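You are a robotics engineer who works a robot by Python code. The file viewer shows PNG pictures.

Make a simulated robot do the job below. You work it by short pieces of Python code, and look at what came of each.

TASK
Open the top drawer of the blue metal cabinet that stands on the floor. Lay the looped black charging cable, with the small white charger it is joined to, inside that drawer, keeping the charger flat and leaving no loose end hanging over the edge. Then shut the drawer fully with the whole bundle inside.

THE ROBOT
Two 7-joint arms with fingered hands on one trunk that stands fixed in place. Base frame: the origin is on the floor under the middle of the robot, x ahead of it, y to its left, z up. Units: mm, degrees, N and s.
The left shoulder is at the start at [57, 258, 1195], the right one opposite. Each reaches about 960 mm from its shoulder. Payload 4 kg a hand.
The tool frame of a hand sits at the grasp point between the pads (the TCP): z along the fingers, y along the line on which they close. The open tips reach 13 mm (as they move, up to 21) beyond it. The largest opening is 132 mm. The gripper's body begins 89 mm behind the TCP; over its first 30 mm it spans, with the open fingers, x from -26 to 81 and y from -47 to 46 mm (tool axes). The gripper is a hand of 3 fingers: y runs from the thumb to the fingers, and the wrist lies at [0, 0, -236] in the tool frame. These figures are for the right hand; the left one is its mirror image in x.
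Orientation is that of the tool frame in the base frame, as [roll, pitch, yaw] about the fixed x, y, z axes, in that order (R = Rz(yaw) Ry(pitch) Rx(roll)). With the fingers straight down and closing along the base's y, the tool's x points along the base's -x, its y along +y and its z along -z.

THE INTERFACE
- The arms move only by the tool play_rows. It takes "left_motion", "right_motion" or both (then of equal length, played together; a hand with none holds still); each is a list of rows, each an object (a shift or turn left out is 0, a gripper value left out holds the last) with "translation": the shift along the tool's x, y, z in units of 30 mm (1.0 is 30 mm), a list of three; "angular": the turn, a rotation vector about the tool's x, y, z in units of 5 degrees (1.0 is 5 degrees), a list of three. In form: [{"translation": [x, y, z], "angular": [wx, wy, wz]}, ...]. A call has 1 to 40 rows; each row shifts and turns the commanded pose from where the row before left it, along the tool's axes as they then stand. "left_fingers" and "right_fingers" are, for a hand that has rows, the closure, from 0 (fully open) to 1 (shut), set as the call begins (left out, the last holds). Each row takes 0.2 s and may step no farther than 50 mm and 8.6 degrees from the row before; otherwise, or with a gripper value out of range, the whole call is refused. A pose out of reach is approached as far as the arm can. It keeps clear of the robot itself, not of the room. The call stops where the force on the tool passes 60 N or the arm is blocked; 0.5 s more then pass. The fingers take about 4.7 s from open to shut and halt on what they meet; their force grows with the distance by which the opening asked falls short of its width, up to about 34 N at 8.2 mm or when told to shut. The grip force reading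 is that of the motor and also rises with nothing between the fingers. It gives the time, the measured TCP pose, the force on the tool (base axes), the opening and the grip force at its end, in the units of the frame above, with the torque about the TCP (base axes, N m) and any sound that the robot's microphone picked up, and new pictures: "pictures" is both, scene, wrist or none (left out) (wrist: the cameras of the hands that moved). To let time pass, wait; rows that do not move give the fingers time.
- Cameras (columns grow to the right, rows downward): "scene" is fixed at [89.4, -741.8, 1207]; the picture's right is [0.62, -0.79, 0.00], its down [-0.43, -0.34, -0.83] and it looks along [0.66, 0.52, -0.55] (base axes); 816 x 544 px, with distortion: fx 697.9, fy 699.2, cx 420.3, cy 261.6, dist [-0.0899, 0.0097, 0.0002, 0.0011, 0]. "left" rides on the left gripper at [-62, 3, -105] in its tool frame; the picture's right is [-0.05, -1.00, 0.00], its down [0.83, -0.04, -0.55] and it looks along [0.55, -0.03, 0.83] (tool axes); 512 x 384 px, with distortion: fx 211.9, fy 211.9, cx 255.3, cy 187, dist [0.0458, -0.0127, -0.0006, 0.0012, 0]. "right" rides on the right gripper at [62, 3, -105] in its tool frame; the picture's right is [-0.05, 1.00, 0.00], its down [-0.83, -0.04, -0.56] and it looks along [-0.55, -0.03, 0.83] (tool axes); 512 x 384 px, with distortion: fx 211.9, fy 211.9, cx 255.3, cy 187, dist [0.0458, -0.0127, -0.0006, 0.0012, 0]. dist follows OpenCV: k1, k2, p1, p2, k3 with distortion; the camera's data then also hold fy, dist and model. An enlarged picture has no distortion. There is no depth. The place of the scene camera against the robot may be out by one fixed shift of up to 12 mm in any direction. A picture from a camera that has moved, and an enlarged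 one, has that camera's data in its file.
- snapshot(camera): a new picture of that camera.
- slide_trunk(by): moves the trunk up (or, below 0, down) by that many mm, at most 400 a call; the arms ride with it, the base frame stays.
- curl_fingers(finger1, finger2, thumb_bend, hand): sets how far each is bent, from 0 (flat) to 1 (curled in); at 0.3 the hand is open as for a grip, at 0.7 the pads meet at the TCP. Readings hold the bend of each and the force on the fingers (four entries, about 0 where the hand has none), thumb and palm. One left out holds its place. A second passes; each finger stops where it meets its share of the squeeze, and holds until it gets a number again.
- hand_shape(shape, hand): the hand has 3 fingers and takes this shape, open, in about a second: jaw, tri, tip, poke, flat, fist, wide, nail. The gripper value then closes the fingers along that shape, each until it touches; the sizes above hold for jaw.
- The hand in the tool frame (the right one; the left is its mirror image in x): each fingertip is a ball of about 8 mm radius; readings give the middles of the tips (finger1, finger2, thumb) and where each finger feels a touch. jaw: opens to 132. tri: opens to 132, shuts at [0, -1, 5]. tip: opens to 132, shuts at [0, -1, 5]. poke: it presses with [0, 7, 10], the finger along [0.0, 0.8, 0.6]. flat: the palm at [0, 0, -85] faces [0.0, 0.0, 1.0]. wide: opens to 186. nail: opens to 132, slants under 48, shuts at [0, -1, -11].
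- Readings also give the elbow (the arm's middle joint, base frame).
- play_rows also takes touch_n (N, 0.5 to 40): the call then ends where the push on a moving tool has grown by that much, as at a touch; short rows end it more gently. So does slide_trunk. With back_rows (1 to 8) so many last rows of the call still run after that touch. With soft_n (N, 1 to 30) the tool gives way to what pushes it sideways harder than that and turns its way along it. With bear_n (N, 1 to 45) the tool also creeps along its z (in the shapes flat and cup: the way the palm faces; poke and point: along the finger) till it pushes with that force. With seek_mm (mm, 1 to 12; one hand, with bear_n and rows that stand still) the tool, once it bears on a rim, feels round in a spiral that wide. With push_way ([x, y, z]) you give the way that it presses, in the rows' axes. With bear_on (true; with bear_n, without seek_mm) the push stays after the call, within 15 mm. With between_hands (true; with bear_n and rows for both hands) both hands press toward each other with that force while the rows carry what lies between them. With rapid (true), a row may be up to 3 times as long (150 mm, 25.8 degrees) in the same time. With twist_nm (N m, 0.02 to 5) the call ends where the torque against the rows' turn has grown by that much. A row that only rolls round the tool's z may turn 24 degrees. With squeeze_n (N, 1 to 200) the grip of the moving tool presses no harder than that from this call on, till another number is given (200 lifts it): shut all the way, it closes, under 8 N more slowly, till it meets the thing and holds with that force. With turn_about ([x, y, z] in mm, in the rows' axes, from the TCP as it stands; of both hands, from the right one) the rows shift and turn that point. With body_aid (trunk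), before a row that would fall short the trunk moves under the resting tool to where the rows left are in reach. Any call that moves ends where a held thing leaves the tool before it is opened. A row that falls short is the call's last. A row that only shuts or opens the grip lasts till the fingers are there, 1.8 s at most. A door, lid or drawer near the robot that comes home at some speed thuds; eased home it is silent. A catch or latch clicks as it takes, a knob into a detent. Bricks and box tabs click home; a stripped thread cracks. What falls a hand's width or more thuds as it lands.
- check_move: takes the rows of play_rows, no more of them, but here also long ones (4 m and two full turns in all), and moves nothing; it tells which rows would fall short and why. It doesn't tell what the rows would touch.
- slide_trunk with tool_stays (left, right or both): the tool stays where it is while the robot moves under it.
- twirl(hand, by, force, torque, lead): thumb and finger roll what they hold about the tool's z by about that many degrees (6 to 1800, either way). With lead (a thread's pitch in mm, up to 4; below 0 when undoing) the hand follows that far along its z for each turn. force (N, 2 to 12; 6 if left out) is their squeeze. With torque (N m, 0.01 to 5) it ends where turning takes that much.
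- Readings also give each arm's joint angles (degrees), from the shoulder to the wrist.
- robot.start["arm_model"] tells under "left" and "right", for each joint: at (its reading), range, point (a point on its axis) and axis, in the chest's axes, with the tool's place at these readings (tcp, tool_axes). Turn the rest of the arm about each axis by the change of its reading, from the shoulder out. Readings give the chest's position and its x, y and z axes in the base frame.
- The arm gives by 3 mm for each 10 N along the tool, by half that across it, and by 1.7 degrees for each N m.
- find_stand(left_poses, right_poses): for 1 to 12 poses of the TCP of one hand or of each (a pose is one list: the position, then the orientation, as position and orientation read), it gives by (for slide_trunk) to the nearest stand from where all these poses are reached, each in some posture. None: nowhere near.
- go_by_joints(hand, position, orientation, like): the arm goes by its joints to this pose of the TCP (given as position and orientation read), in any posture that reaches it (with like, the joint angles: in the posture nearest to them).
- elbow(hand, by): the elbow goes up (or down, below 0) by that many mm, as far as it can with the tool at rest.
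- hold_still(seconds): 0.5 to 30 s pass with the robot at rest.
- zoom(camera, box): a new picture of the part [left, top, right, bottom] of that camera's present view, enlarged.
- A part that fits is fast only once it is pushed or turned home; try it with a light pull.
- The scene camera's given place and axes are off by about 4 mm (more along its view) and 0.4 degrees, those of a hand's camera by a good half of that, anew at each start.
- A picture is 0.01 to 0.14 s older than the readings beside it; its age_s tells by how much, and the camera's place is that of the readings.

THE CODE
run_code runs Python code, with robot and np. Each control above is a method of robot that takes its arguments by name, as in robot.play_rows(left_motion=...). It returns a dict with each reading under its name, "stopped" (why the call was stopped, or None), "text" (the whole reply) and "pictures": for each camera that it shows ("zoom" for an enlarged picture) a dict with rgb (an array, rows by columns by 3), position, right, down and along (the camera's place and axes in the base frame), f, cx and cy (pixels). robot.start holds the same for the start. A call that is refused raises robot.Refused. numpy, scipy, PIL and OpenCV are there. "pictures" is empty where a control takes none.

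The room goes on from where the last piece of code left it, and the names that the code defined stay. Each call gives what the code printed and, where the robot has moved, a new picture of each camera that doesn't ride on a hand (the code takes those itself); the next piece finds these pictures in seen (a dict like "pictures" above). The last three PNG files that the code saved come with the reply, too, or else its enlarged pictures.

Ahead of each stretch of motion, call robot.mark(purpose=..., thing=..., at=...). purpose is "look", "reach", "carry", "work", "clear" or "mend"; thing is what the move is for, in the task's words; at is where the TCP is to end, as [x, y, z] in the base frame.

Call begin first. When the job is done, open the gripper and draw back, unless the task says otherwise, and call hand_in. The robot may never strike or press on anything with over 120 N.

Request:
begin()

```text
The code runs in /workdir/runs/start0.
clock: 0.0
left_position: [414.1, 10.6, 834.5]
left_orientation: [179.8, -0.2, 180.0]
left_ft_force: [-0.5, -0.7, -0.1]
left_torque: [0.01, -0.05, -0.02]
left_finger_gap: 131.9
left_gripper_force: 0.1
left_shape: jaw
left_bend: [0.3, 0.3, 0.3]
left_finger forces: [0.1, 0.0, 0.1, 0.1, 0.0, 0.0]
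left_fingertips: [[-12.0, 73.4, 5.0], [12.5, 74.0, 4.7], [-0.4, -75.3, 3.9]]
left_joint angles: [66.5, 25.1, -73.4, 103.6, -117.3, 98.1, -17.7]
left_elbow: [336.9, 374.1, 1034.0]
right_position: [298.5, -389.7, 775.7]
right_orientation: [180.0, -0.1, 180.0]
right_ft_force: [-0.3, 0.5, 0.6]
right_torque: [-0.01, -0.04, -0.02]
right_finger_gap: 132.1
right_gripper_force: 0.0
right_shape: jaw
right_bend: [0.3, 0.3, 0.3]
right_finger forces: [0.0, 0.0, 0.0, 0.0, 0.0, 0.0]
right_fingertips: [[11.8, 74.1, 5.4], [-11.5, 74.5, 5.0], [-0.8, -75.5, 4.0]]
right_joint angles: [-36.5, 54.7, 11.2, 144.1, 44.9, -89.8, -53.5]
right_elbow: [-53.0, -541.0, 1040.4]
trunk travel left (down, up): [-228.0, 234.0]
chest position: [20.9, -3.4, 1199.0]
chest axes: [[0.9897, 0.0, -0.1431], [0.0002, 1.0, 0.0013], [0.1431, -0.0013, 0.9897]]
at 0 s; pictures: scene
```

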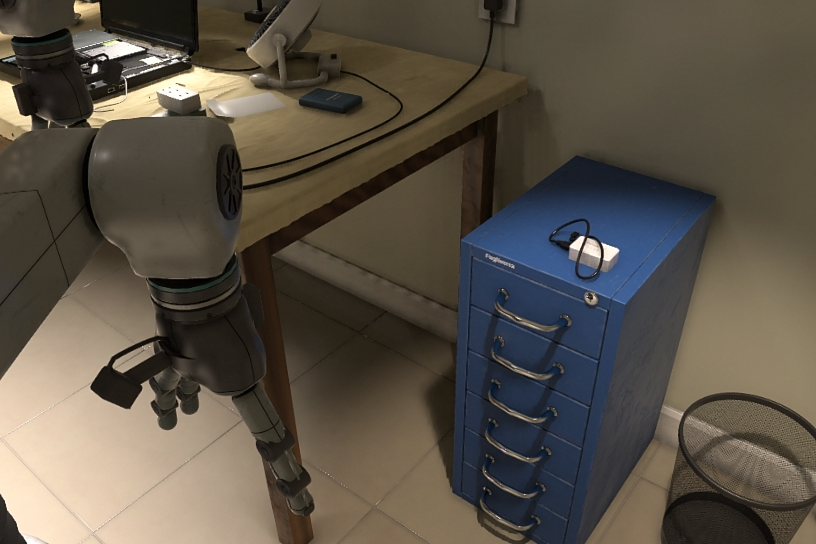

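```python
from PIL import Image
import json
print({k:v for k,v in robot.start.items() if k not in('pictures','text')})
sc=robot.start['pictures']['scene']; print({k:v for k,v in sc.items() if k!='rgb'})
z1=robot.zoom(camera='scene',box=[520,190,660,300])
z2=robot.zoom(camera='scene',box=[450,220,650,380])
r=robot.snapshot(camera='right')
Image.fromarray(z1['pictures']['zoom']['rgb']).save('z1.png')
Image.fromarray(z2['pictures']['zoom']['rgb']).save('z2.png')
Image.fromarray(r['pictures']['right']['rgb']).save('r.png')
print({k:v for k,v in z1['pictures']['zoom'].items() if k!='rgb'}, z1['pictures']['zoom']['rgb'].shape)
print({k:v for k,v in r['pictures']['right'].items() if k!='rgb'})
```

```text
{'stopped': None, 'clock': 0.0, 'left_position': [414.1, 10.6, 834.5], 'left_orientation': [179.8, -0.2, 180.0], 'left_ft_force': [-0.5, -0.7, -0.1], 'left_torque': [0.01, -0.05, -0.02], 'left_finger_gap': 131.9, 'left_gripper_force': 0.1, 'left_shape': 'jaw', 'left_bend': [0.3, 0.3, 0.3], 'left_finger forces': [0.1, 0.0, 0.1, 0.1, 0.0, 0.0], 'left_fingertips': [[-12.0, 73.4, 5.0], [12.5, 74.0, 4.7], [-0.4, -75.3, 3.9]], 'left_joint angles': [66.5, 25.1, -73.4, 103.6, -117.3, 98.1, -17.7], 'left_elbow': [336.9, 374.1, 1034.0], 'right_position': [298.5, -389.7, 775.7], 'right_orientation': [180.0, -0.1, 180.0], 'right_ft_force': [-0.3, 0.5, 0.6], 'right_torque': [-0.01, -0.04, -0.02], 'right_finger_gap': 132.1, 'right_gripper_force': 0.0, 'right_shape': 'jaw', 'right_bend': [0.3, 0.3, 0.3], 'right_finger forces': [0.0, 0.0, 0.0, 0.0, 0.0, 0.0], 'right_fingertips': [[11.8, 74.1, 5.4], [-11.5, 74.5, 5.0], [-0.8, -75.5, 4.0]], 'right_joint angles': [-36.5, 54.7, 11.2, 144.1, 44.9, -89.8, -53.5], 'right_elbow': [-53.0, -541.0, 1040.4], 'trunk travel left (down, up)': [-228.0, 234.0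], 'chest position': [20.9, -3.4, 1199.0], 'chest axes': [[0.9897, 0.0, -0.1431], [0.0002, 1.0, 0.0013], [0.1431, -0.0013, 0.9897]], 'arm_model': {'left': {'at': [66.55, 25.12, -73.36, 103.62, -117.31, 98.13, -17.7], 'range': [[-66.0, 170.0], [-23.0, 147.0], [-147.0, 147.0], [2.0, 144.0], [-164.0, 164.0], [-115.0, 115.0], [-172.0, 172.0]], 'point': [[36.8, 186.1, 0.3], [36.8, 259.7, 0.2], [121.6, 302.9, -36.3], [334.6, 376.3, -118.3], [396.7, 270.5, -106.5], [405.5, 12.0, -68.7], [413.5, 11.9, -123.1]], 'axis': [[-0.0002, -1.0, 0.0012], [0.3956, 0.0011, 0.9184], [-0.8316, -0.424, 0.3587], [-0.2674, -0.2604, -0.9277], [-0.2772, 0.9429, -0.1847], [0.9427, 0.3041, 0.1374], [-0.1447, 0.0014, 0.9895]], 'slides': [False, False, False, False, False, False, False], 'tcp': [439.7, 11.6, -302.6], 'tool_axes': [[-0.9895, -0.0001, -0.1447], [0.0001, 1.0, -0.0014], [0.1447, -0.0014, -0.9895]]}, 'right': {'at': [-36.47, 54.69, 11.19, 144.06, 44.86, -89.75, -53.5], 'range': [[-66.0, 170.0], [-23.0, 147.0], [-147.0, 147.0], [2.0, 144.0], [-164.0, 164.0], [-115.0, 115.0], [-172.0, 172.0]], 'point': [[36.7, -183.1, 0.8], [36.7, -256.7, 0.9], [1.8, -339.9, -46.5], [-51.7, -537.5, -171.2], [59.4, -484.6, -178.3], [299.3, -386.4, -144.6], [307.3, -386.5, -199.0]], 'axis': [[-0.0002, -1.0, 0.0012], [-0.8057, 0.0009, 0.5923], [-0.3425, -0.8165, -0.4647], [0.3176, -0.5662, 0.7606], [0.7962, 0.5948, 0.1103], [0.5883, -0.8038, 0.0879], [0.1444, -0.0026, -0.9895]], 'slides': [False, False, False, False, False, False, False], 'tcp': [333.5, -387.0, -378.5], 'tool_axes': [[-0.9895, 0.0, -0.1444], [0.0003, 1.0, -0.0025], [0.1444, -0.0026, -0.9895]]}}}
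{'position': array([  89.4, -741.8, 1207. ]), 'right': array([ 0.6176, -0.7865,  0.    ]), 'down': array([-0.4331, -0.3401, -0.8347]), 'along': array([ 0.6565,  0.5155, -0.5506]), 'f': 697.9, 'cx': 420.3, 'cy': 261.6, 'fy': 699.2, 'dist': array([-0.0899,  0.0097,  0.0002,  0.0011,  0.    ]), 'model': 'radial', 'age_s': 0.106}
{'position': array([  89.4, -741.8, 1207. ]), 'right': array([ 0.6176, -0.7865,  0.    ]), 'down': array([-0.4331, -0.3401, -0.8347]), 'along': array([ 0.6565,  0.5155, -0.5506]), 'f': 3407.3, 'cx': -427.1, 'cy': 352.8, 'age_s': 0.106} (542, 816, 3)
{'position': array([ 236.3, -385. ,  878.9]), 'right': array([5.160e-02, 9.986e-01, 6.000e-04]), 'down': array([ 0.8319, -0.0433,  0.5533]), 'along': array([ 0.5525, -0.0281, -0.8331]), 'f': 211.9, 'cx': 255.3, 'cy': 187.0, 'fy': 211.9, 'dist': array([ 0.0458, -0.0127, -0.0006,  0.0012,  0.    ]), 'model': 'radial', 'age_s': 0.042}
at 0 s; pictures: z1.png, z2.png, r.png
```

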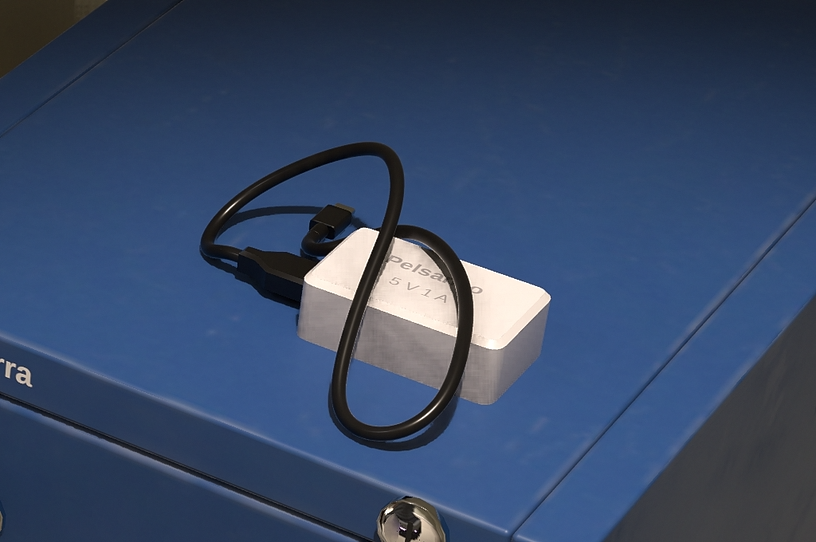

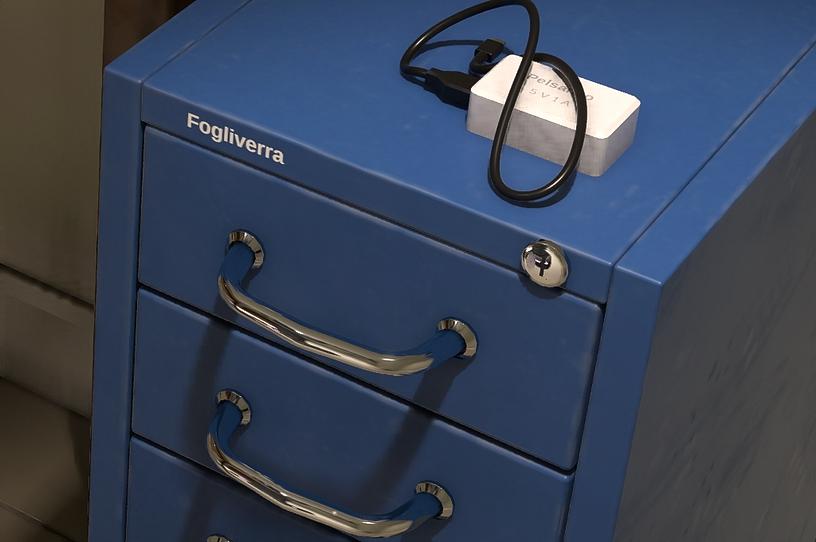

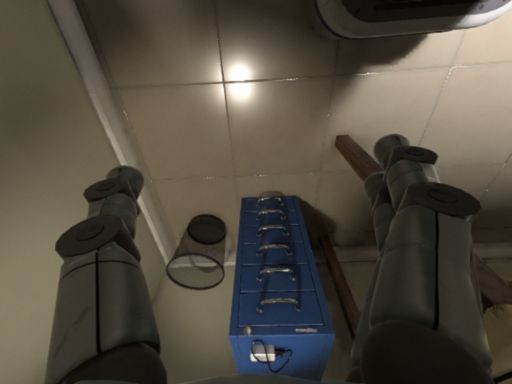

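```python
import cv2
from scipy.spatial.transform import Rotation as Rot
def ray(p,u,v):
    fy=p.get('fy',p['f'])
    if 'dist' in p and p['dist'] is not None:
        K=np.array([[p['f'],0,p['cx']],[0,fy,p['cy']],[0,0,1]])
        x,y=cv2.undistortPoints(np.array([[[u,v]]],float),K,np.array(p['dist']))[0,0]
    else:
        x=(u-p['cx'])/p['f']; y=(v-p['cy'])/fy
    d=np.array(p['along'])+x*np.array(p['right'])+y*np.array(p['down'])
    return np.array(p['position'],float), d/np.linalg.norm(d)
def proj(p,P):
    P=np.atleast_2d(np.array(P,float))-np.array(p['position'])
    c=np.stack([P@np.array(p['right']),P@np.array(p['down']),P@np.array(p['along'])],1)
    K=np.array([[p['f'],0,p['cx']],[0,p.get('fy',p['f']),p['cy']],[0,0,1]])
    d=np.array(p['dist']) if 'dist' in p else np.zeros(5)
    return cv2.projectPoints(c,np.zeros(3),np.zeros(3),K,d)[0][:,0]
def tri(*rs):
    A=np.zeros((3,3));b=np.zeros(3)
    for o,d in rs:
        M=np.eye(3)-np.outer(d,d);A+=M;b+=M@o
    P=np.linalg.solve(A,b)
    return P,[np.linalg.norm(np.cross(P-o,d)) for o,d in rs]
def onz(r,z):
    o,d=r; return o+d*(z-o[2])/d[2]
def zoom(cam,box,name=None):
    p=robot.zoom(camera=cam,box=box)['pictures']['zoom']
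    if name: Image.fromarray(p['rgb']).save(name)
    return p
np.set_printoptions(precision=1,suppress=True)
Z1=z1['pictures']['zoom'];Z2=z2['pictures']['zoom'];R0=r['pictures']['right']
RZ=zoom('right',[215,275,355,380],'rz.png')
Z3=zoom('scene',[440,140,740,340],'z3.png')
l=robot.snapshot(camera='left')['pictures']['left']; Image.fromarray(l['rgb']).save('l.png')
print(RZ['rgb'].shape)
```

```text
(384, 512, 3)
at 0 s; pictures: rz.png, z3.png, l.png
```

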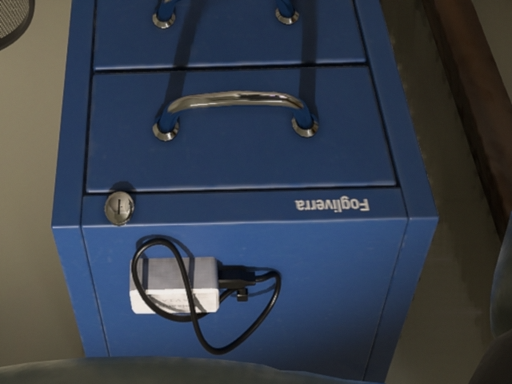

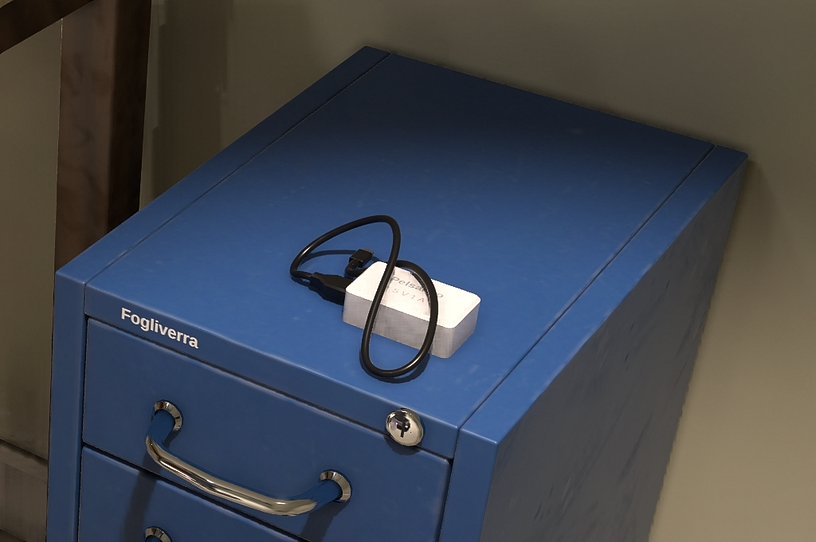

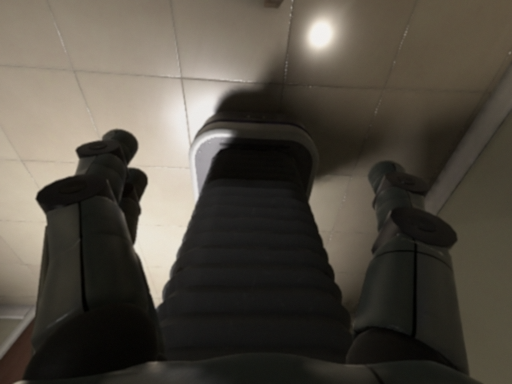

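```python
pts={'top FL':((Z2,104,67),(RZ,438,218)),
'top FR':((Z2,663,285),(RZ,52,225)),
'lock':((Z2,543,265),(RZ,119,208)),
'drawer TL':((Z2,146,126),(RZ,398,186)),
'drawer TR':((Z2,603,306),(RZ,86,191)),
'drawer BL':((Z2,139,284),(RZ,368,64)),
'drawer BR':((Z2,573,472),(RZ,93,71)),
'rose L':((Z2,246,249),(RZ,305,125)),
'rose R':((Z2,456,339),(RZ,166,129)),
'chg top front R':((Z1,497,350),(RZ,130,291)),
'chg top front L':((Z1,304,281),(RZ,218,289)),
'chg top back R':((Z1,551,295),(RZ,132,313)),
'chg top back L':((Z1,360,227),(RZ,218,311)),
'chg bot front R':((Z1,490,405),(RZ,131,258)),
'chg bot front L':((Z1,299,338),(RZ,215,257)),
'plug':((Z1,333,216),(RZ,242,296)),
'loop near':((Z1,380,434),(RZ,155,241)),
'loop far':((Z1,365,148),(RZ,220,351)),
'loop left':((Z1,207,245),(RZ,277,275)),
}
W={}
for k,(a,b) in pts.items():
    P,e=tri(ray(*a),ray(*b));W[k]=P;print(k,P,np.array(e))
for uv in [(366,46),(748,152),(56,272),(497,443)]:
    print(onz(ray(Z3,*uv),W['top FL'][2]))
```

```text
top FL [ 869.4 -211.5  626.4] [1.5 1.5]
top FR [ 880.2 -488.2  620.3] [1.1 1.1]
lock [ 871.6 -438.8  613.5] [0.8 0.8]
drawer TL [ 871.8 -234.4  602.7] [0. 0.]
drawer TR [ 880.5 -464.7  598. ] [1.1 1.1]
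drawer BL [ 872.7 -234.3  508.7] [0.1 0.1]
drawer BR [ 881.1 -465.   504.1] [1.2 1.2]
rose L [ 870.  -294.8  558.5] [0.4 0.4]
rose R [ 872.6 -403.9  557. ] [0.1 0.1]
chg top front R [ 930.6 -433.7  644.7] [1.2 1.2]
chg top front L [ 931.1 -369.   644.1] [0.8 0.8]
chg top back R [ 966.1 -434.4  646.7] [1.3 1.3]
chg top back L [ 967.9 -369.   645.8] [1.1 1.1]
chg bot front R [ 933.7 -433.5  622.7] [1.4 1.4]
chg bot front L [ 931.1 -369.9  623.6] [0.6 0.6]
plug [ 994.9 -348.1  628.4] [1.9 1.9]
loop near [ 898.4 -414.1  624.4] [0.3 0.3]
loop far [ 967.9 -368.   671.8] [3.3 3.3]
loop left [ 957.1 -322.3  627. ] [0.8 0.8]
[1272.4 -206.1  626.4]
[1278.9 -484.1  626.4]
[ 870.6 -210.3  626.4]
[ 873.9 -489.   626.4]
at 0 s; pictures: none, as the robot has not moved
```

```python
S0=robot.start['pictures']['scene']
print('leg foot',onz(ray(S0,296,540),0),onz(ray(R0,343,140),0))
for z in (720,750,780):
    print(z,[onz(ray(S0,*uv),z) for uv in [(527,77),(243,222),(0,120),(25,133)]])
print('cab foot',onz(ray(S0,453,492),0),onz(ray(R0,298,196),0),onz(ray(R0,241,198),0))
for uv in [(228,285),(250,312),(310,340),(370,362),(405,366),(430,355)]:
    print('bar',onz(ray(Z2,*uv),557.5))
for uv in [(175,108),(190,101),(235,97),(280,99),(298,106)]:
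    print('barR',onz(ray(RZ,*uv),557.5))
def rpy(R): return list(Rot.from_matrix(R).as_euler('xyz',degrees=True))
def Rm(o): return Rot.from_euler('xyz',o,degrees=True).as_matrix()
def frame(z,y):
    z=np.array(z,float);z/=np.linalg.norm(z);y=np.array(y,float);y-=z*(y@z);y/=np.linalg.norm(y)
    return np.stack([np.cross(y,z),y,z],1)
def fs(ps):
    try:
        r=robot.find_stand(right_poses=[list(map(float,p))+rpy(R) for p,R in ps]); return r['text']
    except robot.Refused as e: return 'refused '+str(e)
for t in (0,15,30,45):
    z=[np.sin(np.radians(t)),0,-np.cos(np.radians(t))]
    for nm,y in (('y+',[0,1,0]),('y-',[0,-1,0]),('x+',[1,0,0]),('x-',[-1,0,0])):
        print(t,nm,fs([([950,-402,635],frame(z,y))]))
for t in (45,60,75,90):
    z=[np.sin(np.radians(t)),0,-np.cos(np.radians(t))]
    for nm,y in (('z+',[0,0,1]),('z-',[0,0,-1])):
        print('handle',t,nm,fs([([835,-350,557],frame(z,y)),([600,-350,557],frame(z,y))]))
```

```text
leg foot [590.3 -35.1   0. ] [596.6 -25.7   0. ]
720 [array([1375.1,  -22.7,  720. ]), array([596. , -29.1, 720. ]), array([558. , 662.7, 720. ]), array([557.7, 554. , 720. ])]
750 [array([1295.9,  -67. ,  750. ]), array([564.8, -73. , 750. ]), array([529.1, 576.2, 750. ]), array([528.9, 474.2, 750. ])]
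780 [array([1216.7, -111.3,  780. ]), array([ 533.5, -116.9,  780. ]), array([500.3, 489.7, 780. ]), array([500. , 394.3, 780. ])]
cab foot [ 878.5 -209.6    0. ] [ 885.7 -199.6    0. ] [ 883.3 -491.8    0. ]
bar [ 842.8 -302.4  557.5]
bar [ 831.8 -321.3  557.5]
bar [ 831.  -353.4  557.5]
bar [ 833.9 -382.3  557.5]
bar [ 840.9 -395.8  557.5]
bar [ 854.6 -400.7  557.5]
barR [ 841.1 -395.8  557.5]
barR [ 831.7 -384.1  557.5]
barR [ 827.9 -350.   557.5]
barR [ 832.5 -315.9  557.5]
barR [ 843.2 -301.8  557.5]
0 y+ by: None
0 y- by: None
0 x+ by: None
0 x- by: None
15 y+ by: None
15 y- by: None
15 x+ by: None
15 x- by: None
30 y+ by: None
30 y- by: None
30 x+ by: None
30 x- by: None
45 y+ by: -200.0
45 y- by: -200.0
45 x+ by: -200.0
45 x- by: -200.0
handle 45 z+ by: -200.0
handle 45 z- by: -200.0
handle 60 z+ by: -200.0
handle 60 z- by: -200.0
handle 75 z+ by: -200.0
handle 75 z- by: -200.0
handle 90 z+ by: -200.0
handle 90 z- by: -200.0
at 0 s; pictures: scene
```

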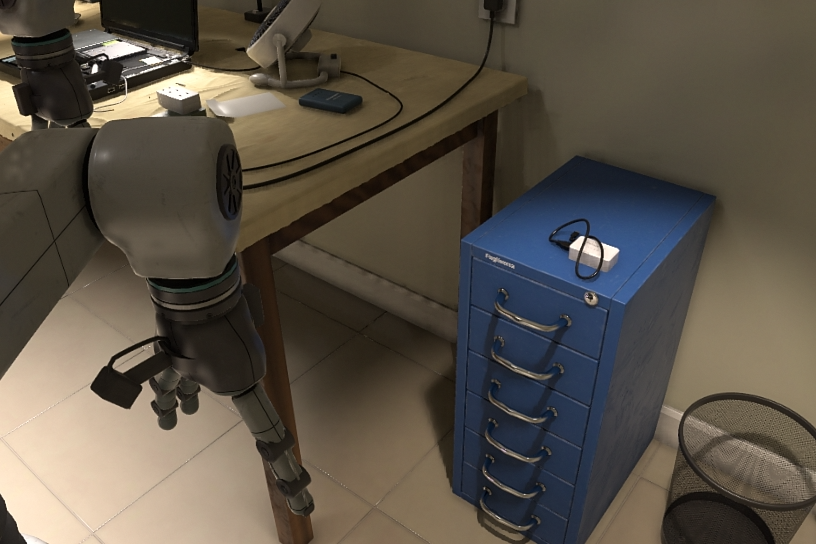

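```python
Z4=zoom('scene',[80,300,380,530],'z4.png')
Z5=zoom('scene',[0,40,210,180],'z5.png')
Z6=zoom('scene',[535,210,640,285],'z6.png')
for t in (32,35,38,41):
    z=[np.sin(np.radians(t)),0,-np.cos(np.radians(t))]
    print(t,fs([([950,-402,635],frame(z,[0,-1,0]))]))
for x in (700,740,760,780,800,820,840):
    print(x,fs([([x,-258,700],frame([0,0,-1],[0,-1,0]))]))
```

```text
32 by: None
35 by: -200.0
38 by: -200.0
41 by: -200.0
700 by: -200.0
740 by: -200.0
760 by: -200.0
780 by: -200.0
800 by: -200.0
820 by: -200.0
840 by: -200.0
at 0 s; pictures: scene, z4.png, z5.png, z6.png
```

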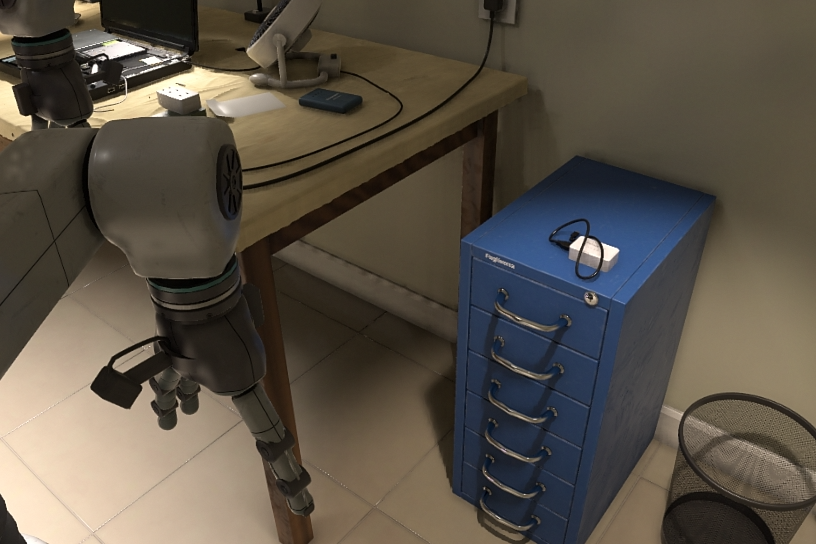

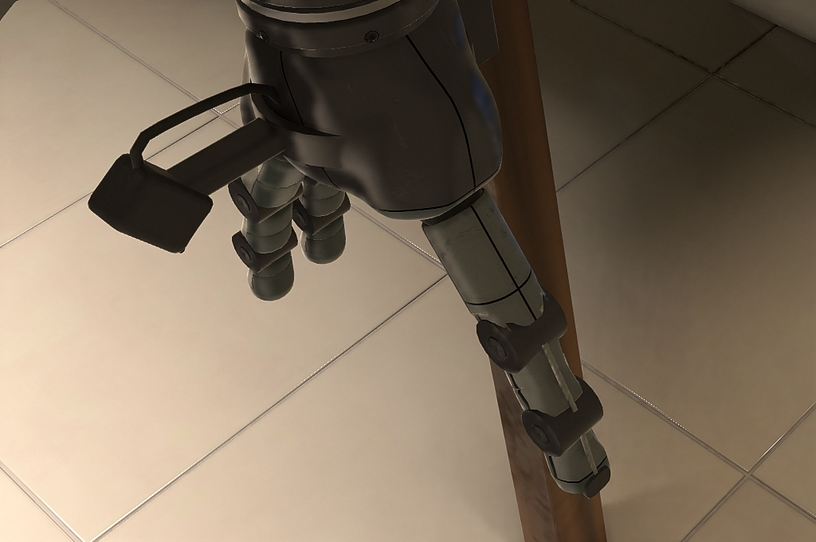

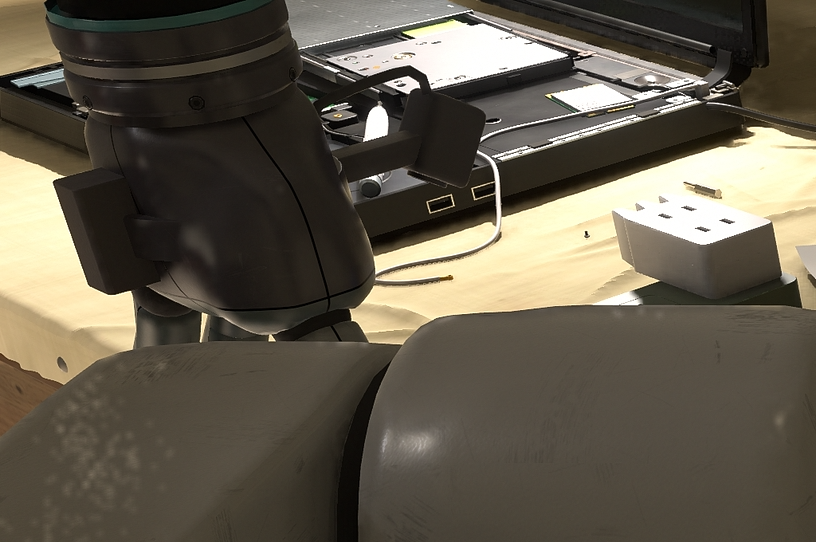

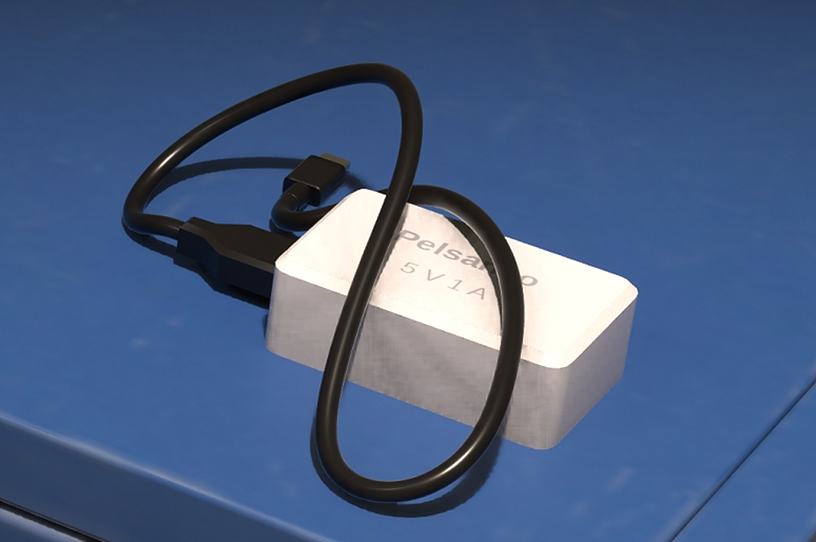

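```python
for uv in [(0,290),(60,318),(115,343)]:
    print([onz(ray(Z5,*uv),z) for z in (740,750,760)])
def maxx(y,z,R):
    lo,hi=700,1100
    while hi-lo>4:
        m=(lo+hi)/2
        t=fs([([m,y,z],R)])
        if 'None' in t: hi=m
        else: lo=m;last=t
    return lo,last
Rv=frame([0,0,-1],[0,-1,0])
for y,z in [(-258,700),(-402,635),(-350,525),(-258,450)]:
    print(y,z,maxx(y,z,Rv))
```

```text
[array([545.9, 631.1, 740. ]), array([536.1, 601.7, 750. ]), array([526.3, 572.3, 760. ])]
[array([546.9, 569.2, 740. ]), array([537.1, 541.1, 750. ]), array([527.3, 513.1, 760. ])]
[array([548.2, 515.9, 740. ]), array([538.4, 489. , 750. ]), array([528.6, 462.1, 760. ])]
-258 700 (846.875, 'by: -200.0')
-402 635 (828.125, 'by: -200.0')
-350 525 (815.625, 'by: -200.0')
-258 450 (796.875, 'by: -200.0')
at 0 s; pictures: scene
```

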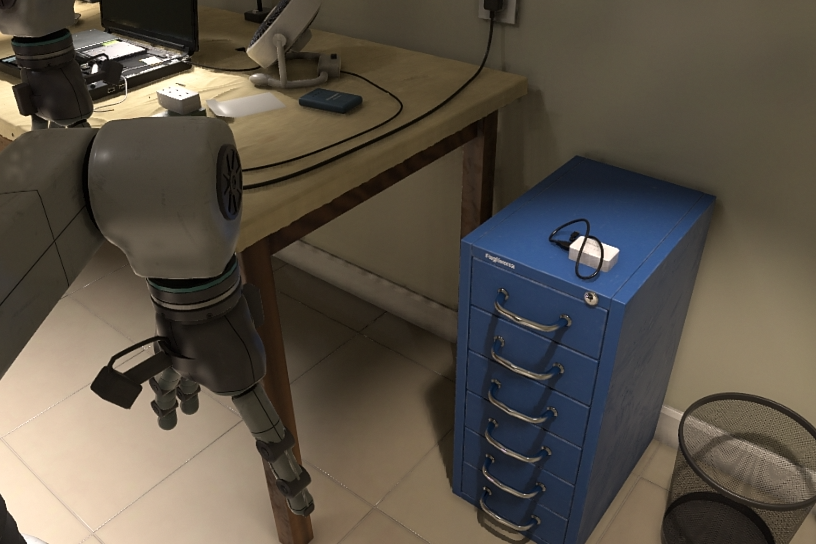

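```python
def show(r,keys=('stopped','clock','right_position','right_orientation','right_ft_force','right_torque','right_finger_gap','right_gripper_force','right_finger forces','right_fingertips','right_joint angles','right_elbow')):
    global cur
    cur=r
    for k in keys: print(k,r.get(k))
robot.mark(purpose='reach',thing='handle of the top drawer',at=[838,-350,554])
r=robot.slide_trunk(by=-226)
cur=r
print(r['text'])
```

```text
clock: 3.3
left_position: [413.3, 10.6, 610.6]
left_orientation: [-180.0, 0.3, 180.0]
left_ft_force: [-0.4, -0.1, -0.2]
left_torque: [0.01, 0.05, 0.01]
left_finger_gap: 131.9
left_gripper_force: 0.0
left_shape: jaw
left_bend: [0.3, 0.3, 0.3]
left_finger forces: [0.0, 0.0, 0.1, 0.0, 0.0, 0.0]
left_fingertips: [[-12.0, 73.4, 5.0], [12.5, 74.0, 4.7], [-0.4, -75.3, 3.9]]
left_joint angles: [89.0, 23.9, -73.1, 123.5, -113.7, 107.6, 1.5]
left_elbow: [453.4, 367.8, 752.2]
right_position: [254.3, -387.5, 453.9]
right_orientation: [179.8, -17.5, -179.9]
right_ft_force: [0.6, 0.0, 0.0]
right_torque: [0.0, -0.02, -0.02]
right_finger_gap: 132.2
right_gripper_force: 0.0
right_shape: jaw
right_bend: [0.3, 0.3, 0.3]
right_finger forces: [0.0, 0.0, 0.0, 0.1, 0.1, 0.1]
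right_fingertips: [[11.8, 74.1, 5.4], [-11.5, 74.5, 5.0], [-0.8, -75.5, 4.0]]
right_joint angles: [-17.4, 9.4, 11.9, 144.5, 15.6, -114.5, -89.2]
right_elbow: [-53.7, -318.6, 663.3]
trunk travel left (down, up): [-2.0, 460.0]
chest position: [144.5, -1.1, 930.8]
chest axes: [[0.8586, 0.0003, -0.5126], [0.0, 1.0, 0.0006], [0.5126, -0.0005, 0.8586]]
the right hand was carried 44.0 mm aside
at 3 s; pictures: scene
```

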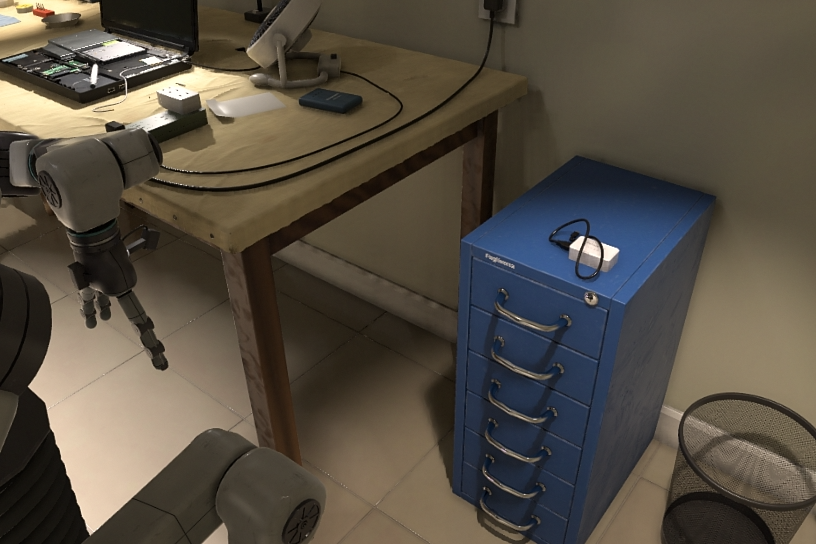

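```python
from scipy.interpolate import CubicSpline, PchipInterpolator
from scipy.spatial.transform import Slerp
def pose(): return np.array(cur['right_position'],float), Rm(cur['right_orientation'])
def rows_from(P,Rs):
    rows=[]
    for i in range(1,len(P)):
        t=Rs[i-1].T@(P[i]-P[i-1])/30
        w=Rot.from_matrix(Rs[i-1].T@Rs[i]).as_rotvec(degrees=True)/5
        rows.append({'translation':[float(a) for a in t],'angular':[float(a) for a in w]})
    return rows
def path(wps,n,start=None,ease=0.7):
    p0,R0=start or pose()
    Ps=np.array([p0]+[np.array(w[0],float) for w in wps]);Rs=[R0]+[w[1] for w in wps]
    d=[0]
    for i in range(1,len(Ps)):
        a=np.degrees(Rot.from_matrix(Rs[i-1].T@Rs[i]).magnitude())
        d.append(d[-1]+max(np.hypot(np.linalg.norm(Ps[i]-Ps[i-1]),a*5),1e-3))
    d=np.array(d)/d[-1]
    u=np.linspace(0,1,n+1); s=np.clip(u-ease*np.sin(2*np.pi*u)/(2*np.pi)*0.7,0,1)
    P=PchipInterpolator(d,Ps)(s); R=Slerp(d,Rot.from_matrix(np.array(Rs)))(s).as_matrix()
    rows=rows_from(P,R)
    print('max step',max(np.linalg.norm(x['translation']) for x in rows)*30,max(np.linalg.norm(x['angular']) for x in rows)*5)
    return rows
Rz=lambda a:Rot.from_euler('z',a,degrees=True).as_matrix()
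t=np.radians(65)
Rh=Rz(1.0)@frame([np.sin(t),0,-np.cos(t)],[0,0,1])
print(Rh)
bar=np.array([831,-350,557.])
pre=bar-60*Rh[:,2]
rows=path([(pre,Rh)],20)
c=robot.check_move(right_motion=rows);print(c['text'])
```

```text
[[-0.   0.4  0.9]
 [ 1.   0.   0. ]
 [ 0.   0.9 -0.4]]
max step 39.949288197589794 8.519217114007022
every row is in reach
right fingertips at the last pose, as now bent (base frame): [[813.0, -338.0, 644.0], [813.0, -362.0, 644.0], [748.0, -352.0, 510.0]]
at 3 s; pictures: scene
```

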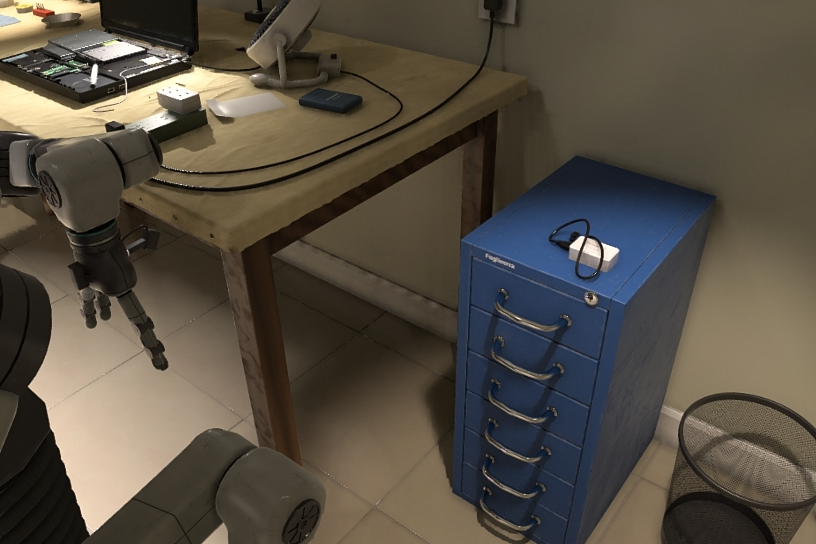

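```python
r=robot.play_rows(right_motion=rows,right_fingers=0.68,pictures='wrist');show(r)
def mark_img(p,Ps,name,s=2):
    im=cv2.resize(p['rgb'],None,fx=s,fy=s,interpolation=cv2.INTER_CUBIC)
    if len(Ps):
        for u,v in proj(p,Ps): 
            if abs(u)<5000 and abs(v)<5000: cv2.drawMarker(im,(int((u+.5)*s),int((v+.5)*s)),(255,0,0),cv2.MARKER_CROSS,10,1)
    Image.fromarray(im).save(name)
R1=robot.snapshot(camera='right')['pictures']['right']
mark_img(R1,[bar,W['rose L'],W['rose R'],W['lock'],W['drawer TR'],W['drawer BR'],W['drawer TL'],W['drawer BL']],'a.png')
Z7=zoom('scene',[370,220,640,420],'b.png')
```

```text
stopped None
clock 8.5
right_position [777.5, -351.8, 579.4]
right_orientation [115.4, 0.1, 91.1]
right_ft_force [-0.2, -0.2, 1.4]
right_torque [0.02, 0.02, 0.02]
right_finger_gap 41.7
right_gripper_force 0.0
right_finger forces [0.1, 0.0, 0.0, 0.0, 0.1, 0.0]
right_fingertips [[11.6, 29.3, 5.0], [-11.8, 29.4, 4.3], [-0.1, -30.2, 4.4]]
right_joint angles [34.0, -9.7, 11.0, 113.5, 7.7, -52.1, -19.2]
right_elbow [223.8, -209.7, 577.3]
at 9 s; pictures: scene, a.png, b.png
```

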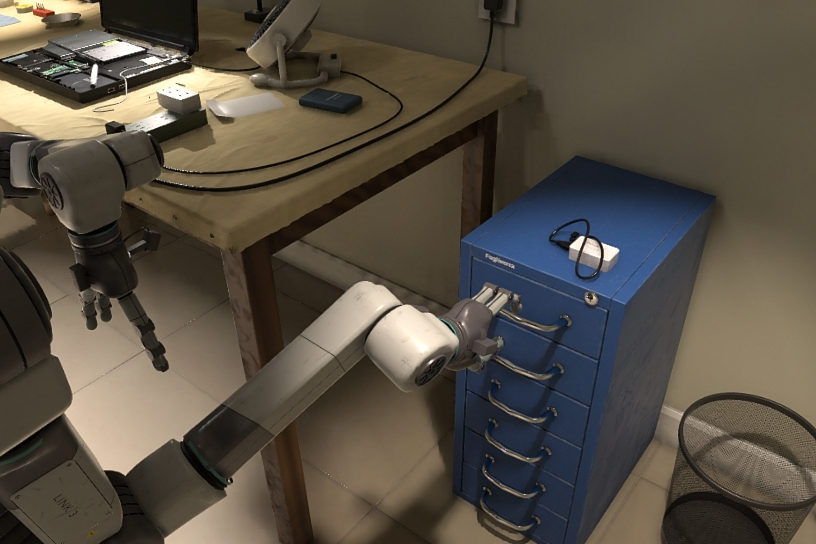

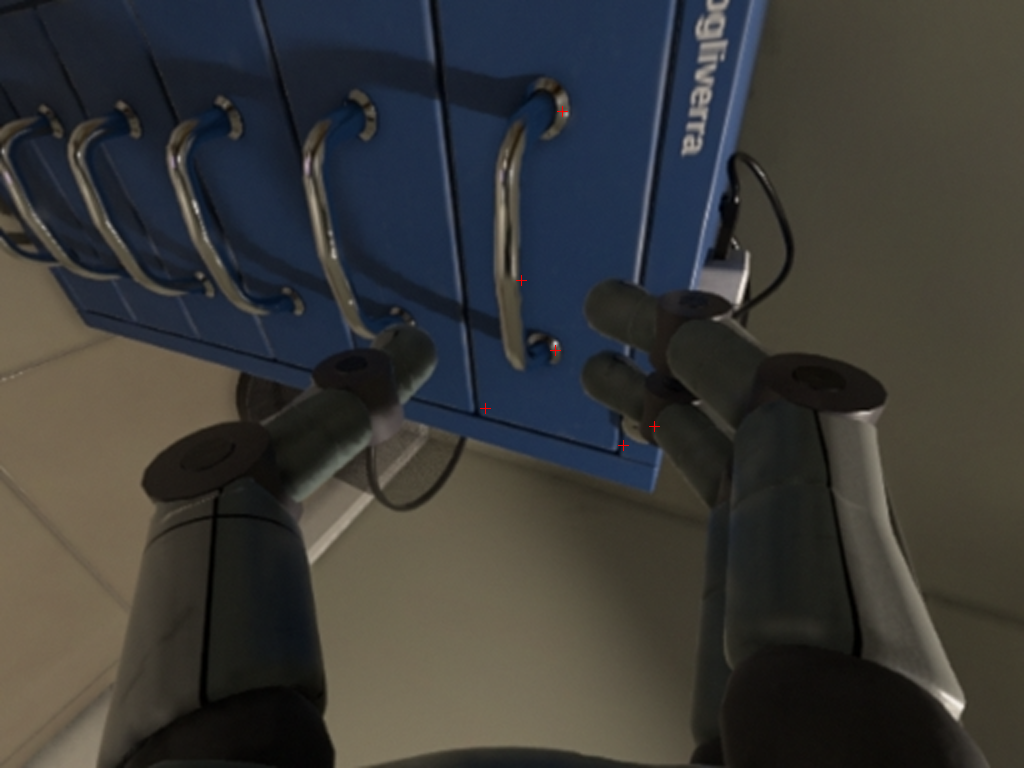

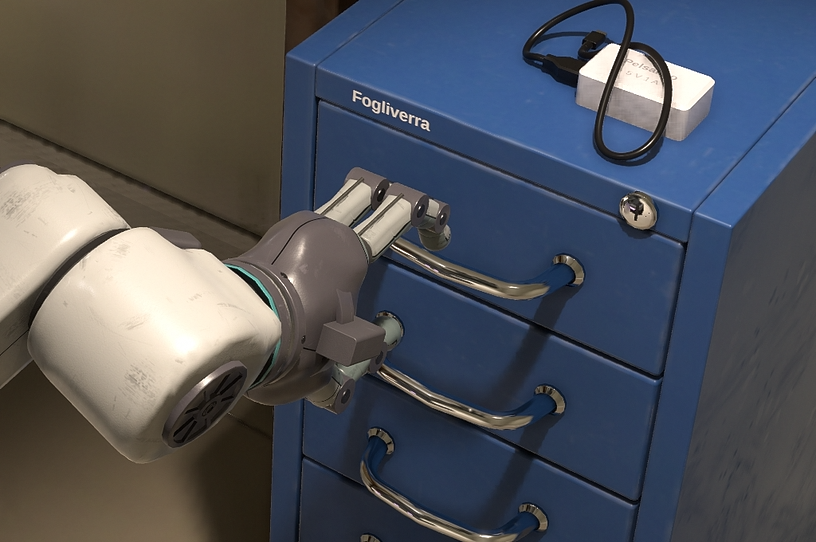

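```python
h=lambda u,v:(u/2-.5,v/2-.5)
for k,uv in {'rose L':(546,108),'rose R':(544,348),'drawer BR':(477,413),'drawer TR':(617,452),'top FR':(654,490)}.items():
    a,b=pts[k]
    print(k,tri(ray(*a),ray(R1,*h(*uv))),tri(ray(*b),ray(R1,*h(*uv))))
def onplane(r,n,c):
    o,d=r;n=np.array(n,float);return o+d*(c-o@n)/(d@n)
for x in (828,832,836,840):
    print(onplane(ray(R1,*h(508,280)),[1,0,0],x), onplane(ray(Z2,310,340),[1,0,0],x),onplane(ray(RZ,235,97),[1,0,0],x))
print(cur['chest position'],cur['left_elbow'])
p,R=pose()
print(proj(Z7,[p+R@np.array(f) for f in cur['right_fingertips']]))
```

```text
rose L (array([ 876.2, -292.1,  551.3]), [np.float64(2.427161550711671), np.float64(2.4271615507117152)]) (array([ 893.9, -292.7,  544.1]), [np.float64(2.138346551841662), np.float64(2.1383465518417015)])
rose R (array([ 874.5, -403.4,  552. ]), [np.float64(2.6778482251773434), np.float64(2.677848225177496)]) (array([ 875.8, -404.5,  552.1]), [np.float64(3.0483469438611293), np.float64(3.0483469438609694)])
drawer BR (array([ 877.8, -465.4,  503.2]), [np.float64(3.967255355124781), np.float64(3.967255355124907)]) (array([ 875.1, -464.8,  503.3]), [np.float64(2.552355719068418), np.float64(2.5523557190682857)])
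drawer TR (array([ 877.4, -466.1,  597.9]), [np.float64(3.1960003831305666), np.float64(3.1960003831303236)]) (array([ 875.2, -465.4,  597.3]), [np.float64(1.9546930906429831), np.float64(1.9546930906430529)])
top FR (array([ 877.7, -489.1,  621. ]), [np.float64(2.0656066649259905), np.float64(2.065606664925843)]) (array([ 876. , -488.5,  620.1]), [np.float64(0.9056081025198117), np.float64(0.9056081025199669)])
[ 828.  -349.2  552.3] [ 828.  -354.9  560.1] [ 828.  -350.   557.4]
[ 832.  -350.8  550.3] [ 832.  -352.8  556.6] [ 832.  -349.8  555.3]
[ 836.  -352.5  548.3] [ 836.  -350.7  553.1] [ 836.  -349.5  553.1]
[ 840.  -354.1  546.3] [ 840.  -348.6  549.6] [ 840.  -349.3  550.9]
[147.9, -0.7, 929.8] [457.4, 367.0, 748.0]
[[400.2 227.3]
 [437.6 243.2]
 [387.1 338. ]]
at 9 s; pictures: none, as the robot has not moved
```

```python
bar=np.array([834,-350,551.])
g=bar+7*Rh[:,2]
rows=path([(g,Rh)],6)
r=robot.play_rows(right_motion=rows);show(r,('stopped','right_position','right_ft_force','right_finger forces'))
still=lambda n:[{'translation':[0,0,0]} for _ in range(n)]
if r['stopped'] is None and np.linalg.norm(r['right_ft_force'])<6:
    r=robot.play_rows(right_motion=still(1),right_fingers=1.0,squeeze_n=25,pictures='wrist');show(r)
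    print(r['text'])
    mark_img(r['pictures']['right'],[bar],'a.png')
```

```text
max step 16.454862242505136 0.09934524125471454
stopped None
right_position [839.8, -350.2, 546.1]
right_ft_force [-0.7, 0.1, -0.5]
right_finger forces [0.0, 0.0, 0.1, 0.0, 0.0, 0.1]
stopped None
clock 12.1
right_position [841.6, -349.3, 546.2]
right_orientation [115.0, 0.3, 90.9]
right_ft_force [4.6, -0.4, 0.0]
right_torque [0.02, 0.02, 0.0]
right_finger_gap 0.0
right_gripper_force 24.8
right_finger forces [4.2, 4.0, 0.1, 0.0, 6.7, 0.0]
right_fingertips [[12.4, 5.2, 4.6], [-13.0, 5.0, 4.3], [0.0, -6.2, 2.6]]
right_joint angles [42.2, -8.0, 11.1, 98.0, 7.2, -44.3, -18.7]
right_elbow [272.4, -216.1, 590.8]
clock: 12.1
left_position: [415.6, 10.1, 608.2]
left_orientation: [180.0, 0.1, 180.0]
left_ft_force: [0.1, 0.8, -0.3]
left_mean force: [-0.11, -0.12, -0.09]
left_torque: [0.0, -0.01, 0.03]
left_finger_gap: 131.9
left_gripper_force: 0.1
left_shape: jaw
left_bend: [0.3, 0.3, 0.3]
left_finger forces: [0.0, 0.0, 0.0, 0.0, 0.0, 0.0]
left_fingertips: [[-12.0, 73.4, 5.0], [12.5, 74.0, 4.7], [-0.4, -75.3, 3.9]]
left_joint angles: [88.9, 23.9, -73.2, 123.6, -113.8, 107.5, 1.5]
left_elbow: [457.4, 367.0, 748.0]
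right_position: [841.6, -349.3, 546.2]
right_orientation: [115.0, 0.3, 90.9]
right_ft_force: [4.6, -0.4, 0.0]
right_mean force: [0.53, -0.05, 0.15]
right_torque: [0.02, 0.02, 0.0]
right_finger_gap: 0.0
right_gripper_force: 24.8
right_shape: jaw
right_bend: [0.71, 0.71, 0.71]
right_finger forces: [4.2, 4.0, 0.1, 0.0, 6.7, 0.0]
right_fingertips: [[12.4, 5.2, 4.6], [-13.0, 5.0, 4.3], [0.0, -6.2, 2.6]]
right_touch: [[11.1, 5.1, -2.6], [-11.8, 5.3, -2.2], [-0.1, -2.8, -4.1]]
right_joint angles: [42.2, -8.0, 11.1, 98.0, 7.2, -44.3, -18.7]
right_elbow: [272.4, -216.1, 590.8]
right joints allow a turn about the tool's z of: [30.0, -310.0]
trunk travel left (down, up): [-2.0, 460.0]
chest position: [148.4, -0.7, 929.7]
chest axes: [[0.857, 0.0002, -0.5154], [-0.0001, 1.0, 0.0003], [0.5154, -0.0002, 0.857]]
at 12 s; pictures: scene, a.png
```

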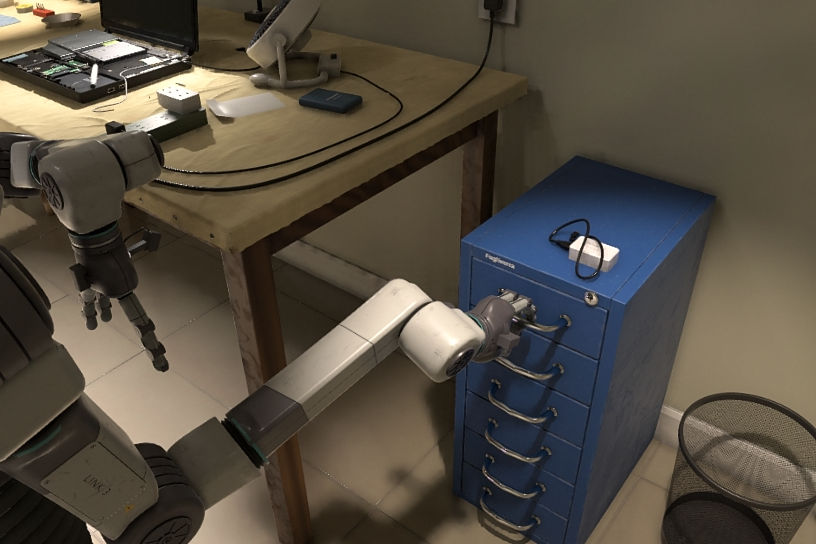

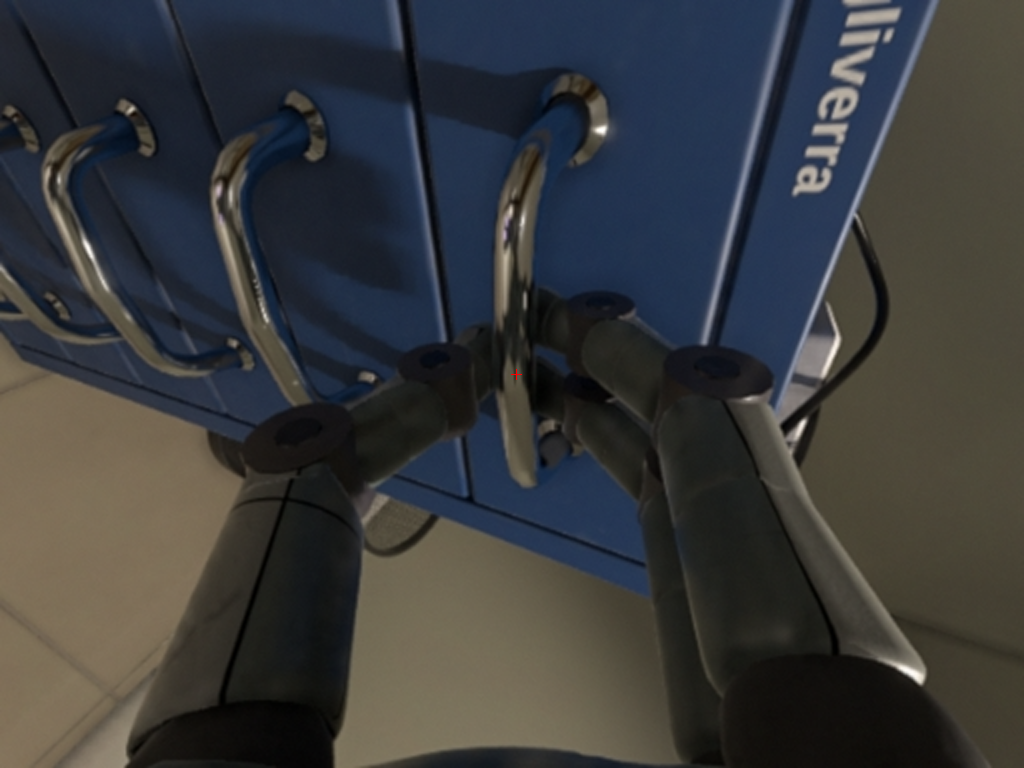

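```python
p,R=pose()
ax=Rz(0.7)@np.array([1.,0,0])
p_shut=p.copy()
tgt=p-220*ax
rows=path([(tgt,R)],18,ease=1.1)
print(robot.check_move(right_motion=rows)['text'])
robot.mark(purpose='work',thing='top drawer',at=[float(a) for a in tgt])
r=robot.play_rows(right_motion=rows,soft_n=6,pictures='wrist');cur=r
print('\n'.join(l for l in r['text'].split('\n') if not l.startswith('left')))
mark_img(r['pictures']['right'],[],'a.png')
```

```text
max step 21.4433751003913 0.0
every row is in reach
right fingertips at the last pose, as now bent (base frame): [[625.0, -340.0, 550.0], [626.0, -364.0, 550.0], [620.0, -352.0, 543.0]]
clock: 14.6
right_position: [763.0, -350.5, 543.8]
right_orientation: [115.1, 0.1, 90.8]
right_ft_force: [1.4, 0.1, 0.1]
right_torque: [0.01, -0.04, 0.0]
right_finger_gap: 0.0
right_gripper_force: 24.9
right_shape: jaw
right_bend: [0.73, 0.73, 0.73]
right_finger forces: [0.1, 0.1, 0.0, 0.1, 0.2, 0.1]
right_fingertips: [[12.7, 0.3, 2.7], [-11.4, -0.6, 3.0], [-0.1, -3.4, 0.6]]
right_joint angles: [29.0, -8.0, 9.6, 112.6, 8.9, -46.1, -17.7]
right_elbow: [194.1, -215.1, 575.2]
right joints allow a turn about the tool's z of: [10.0, -280.0]
the right forearm leant on something, up to 39 N
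trunk travel left (down, up): [-2.0, 460.0]
chest position: [148.2, -1.0, 929.6]
chest axes: [[0.857, 0.0, -0.5154], [0.0003, 1.0, 0.0005], [0.5154, -0.0006, 0.857]]
hardest press of base, trunk or arm so far: 38 N
stops so far: 1
stopped in row 9 (right hand): the arm was blocked (forearm on the robot's body); the commanded pose is now the measured one
at 15 s; hardest press of base, trunk or arm so far: 38 N; pictures: scene, a.png
```

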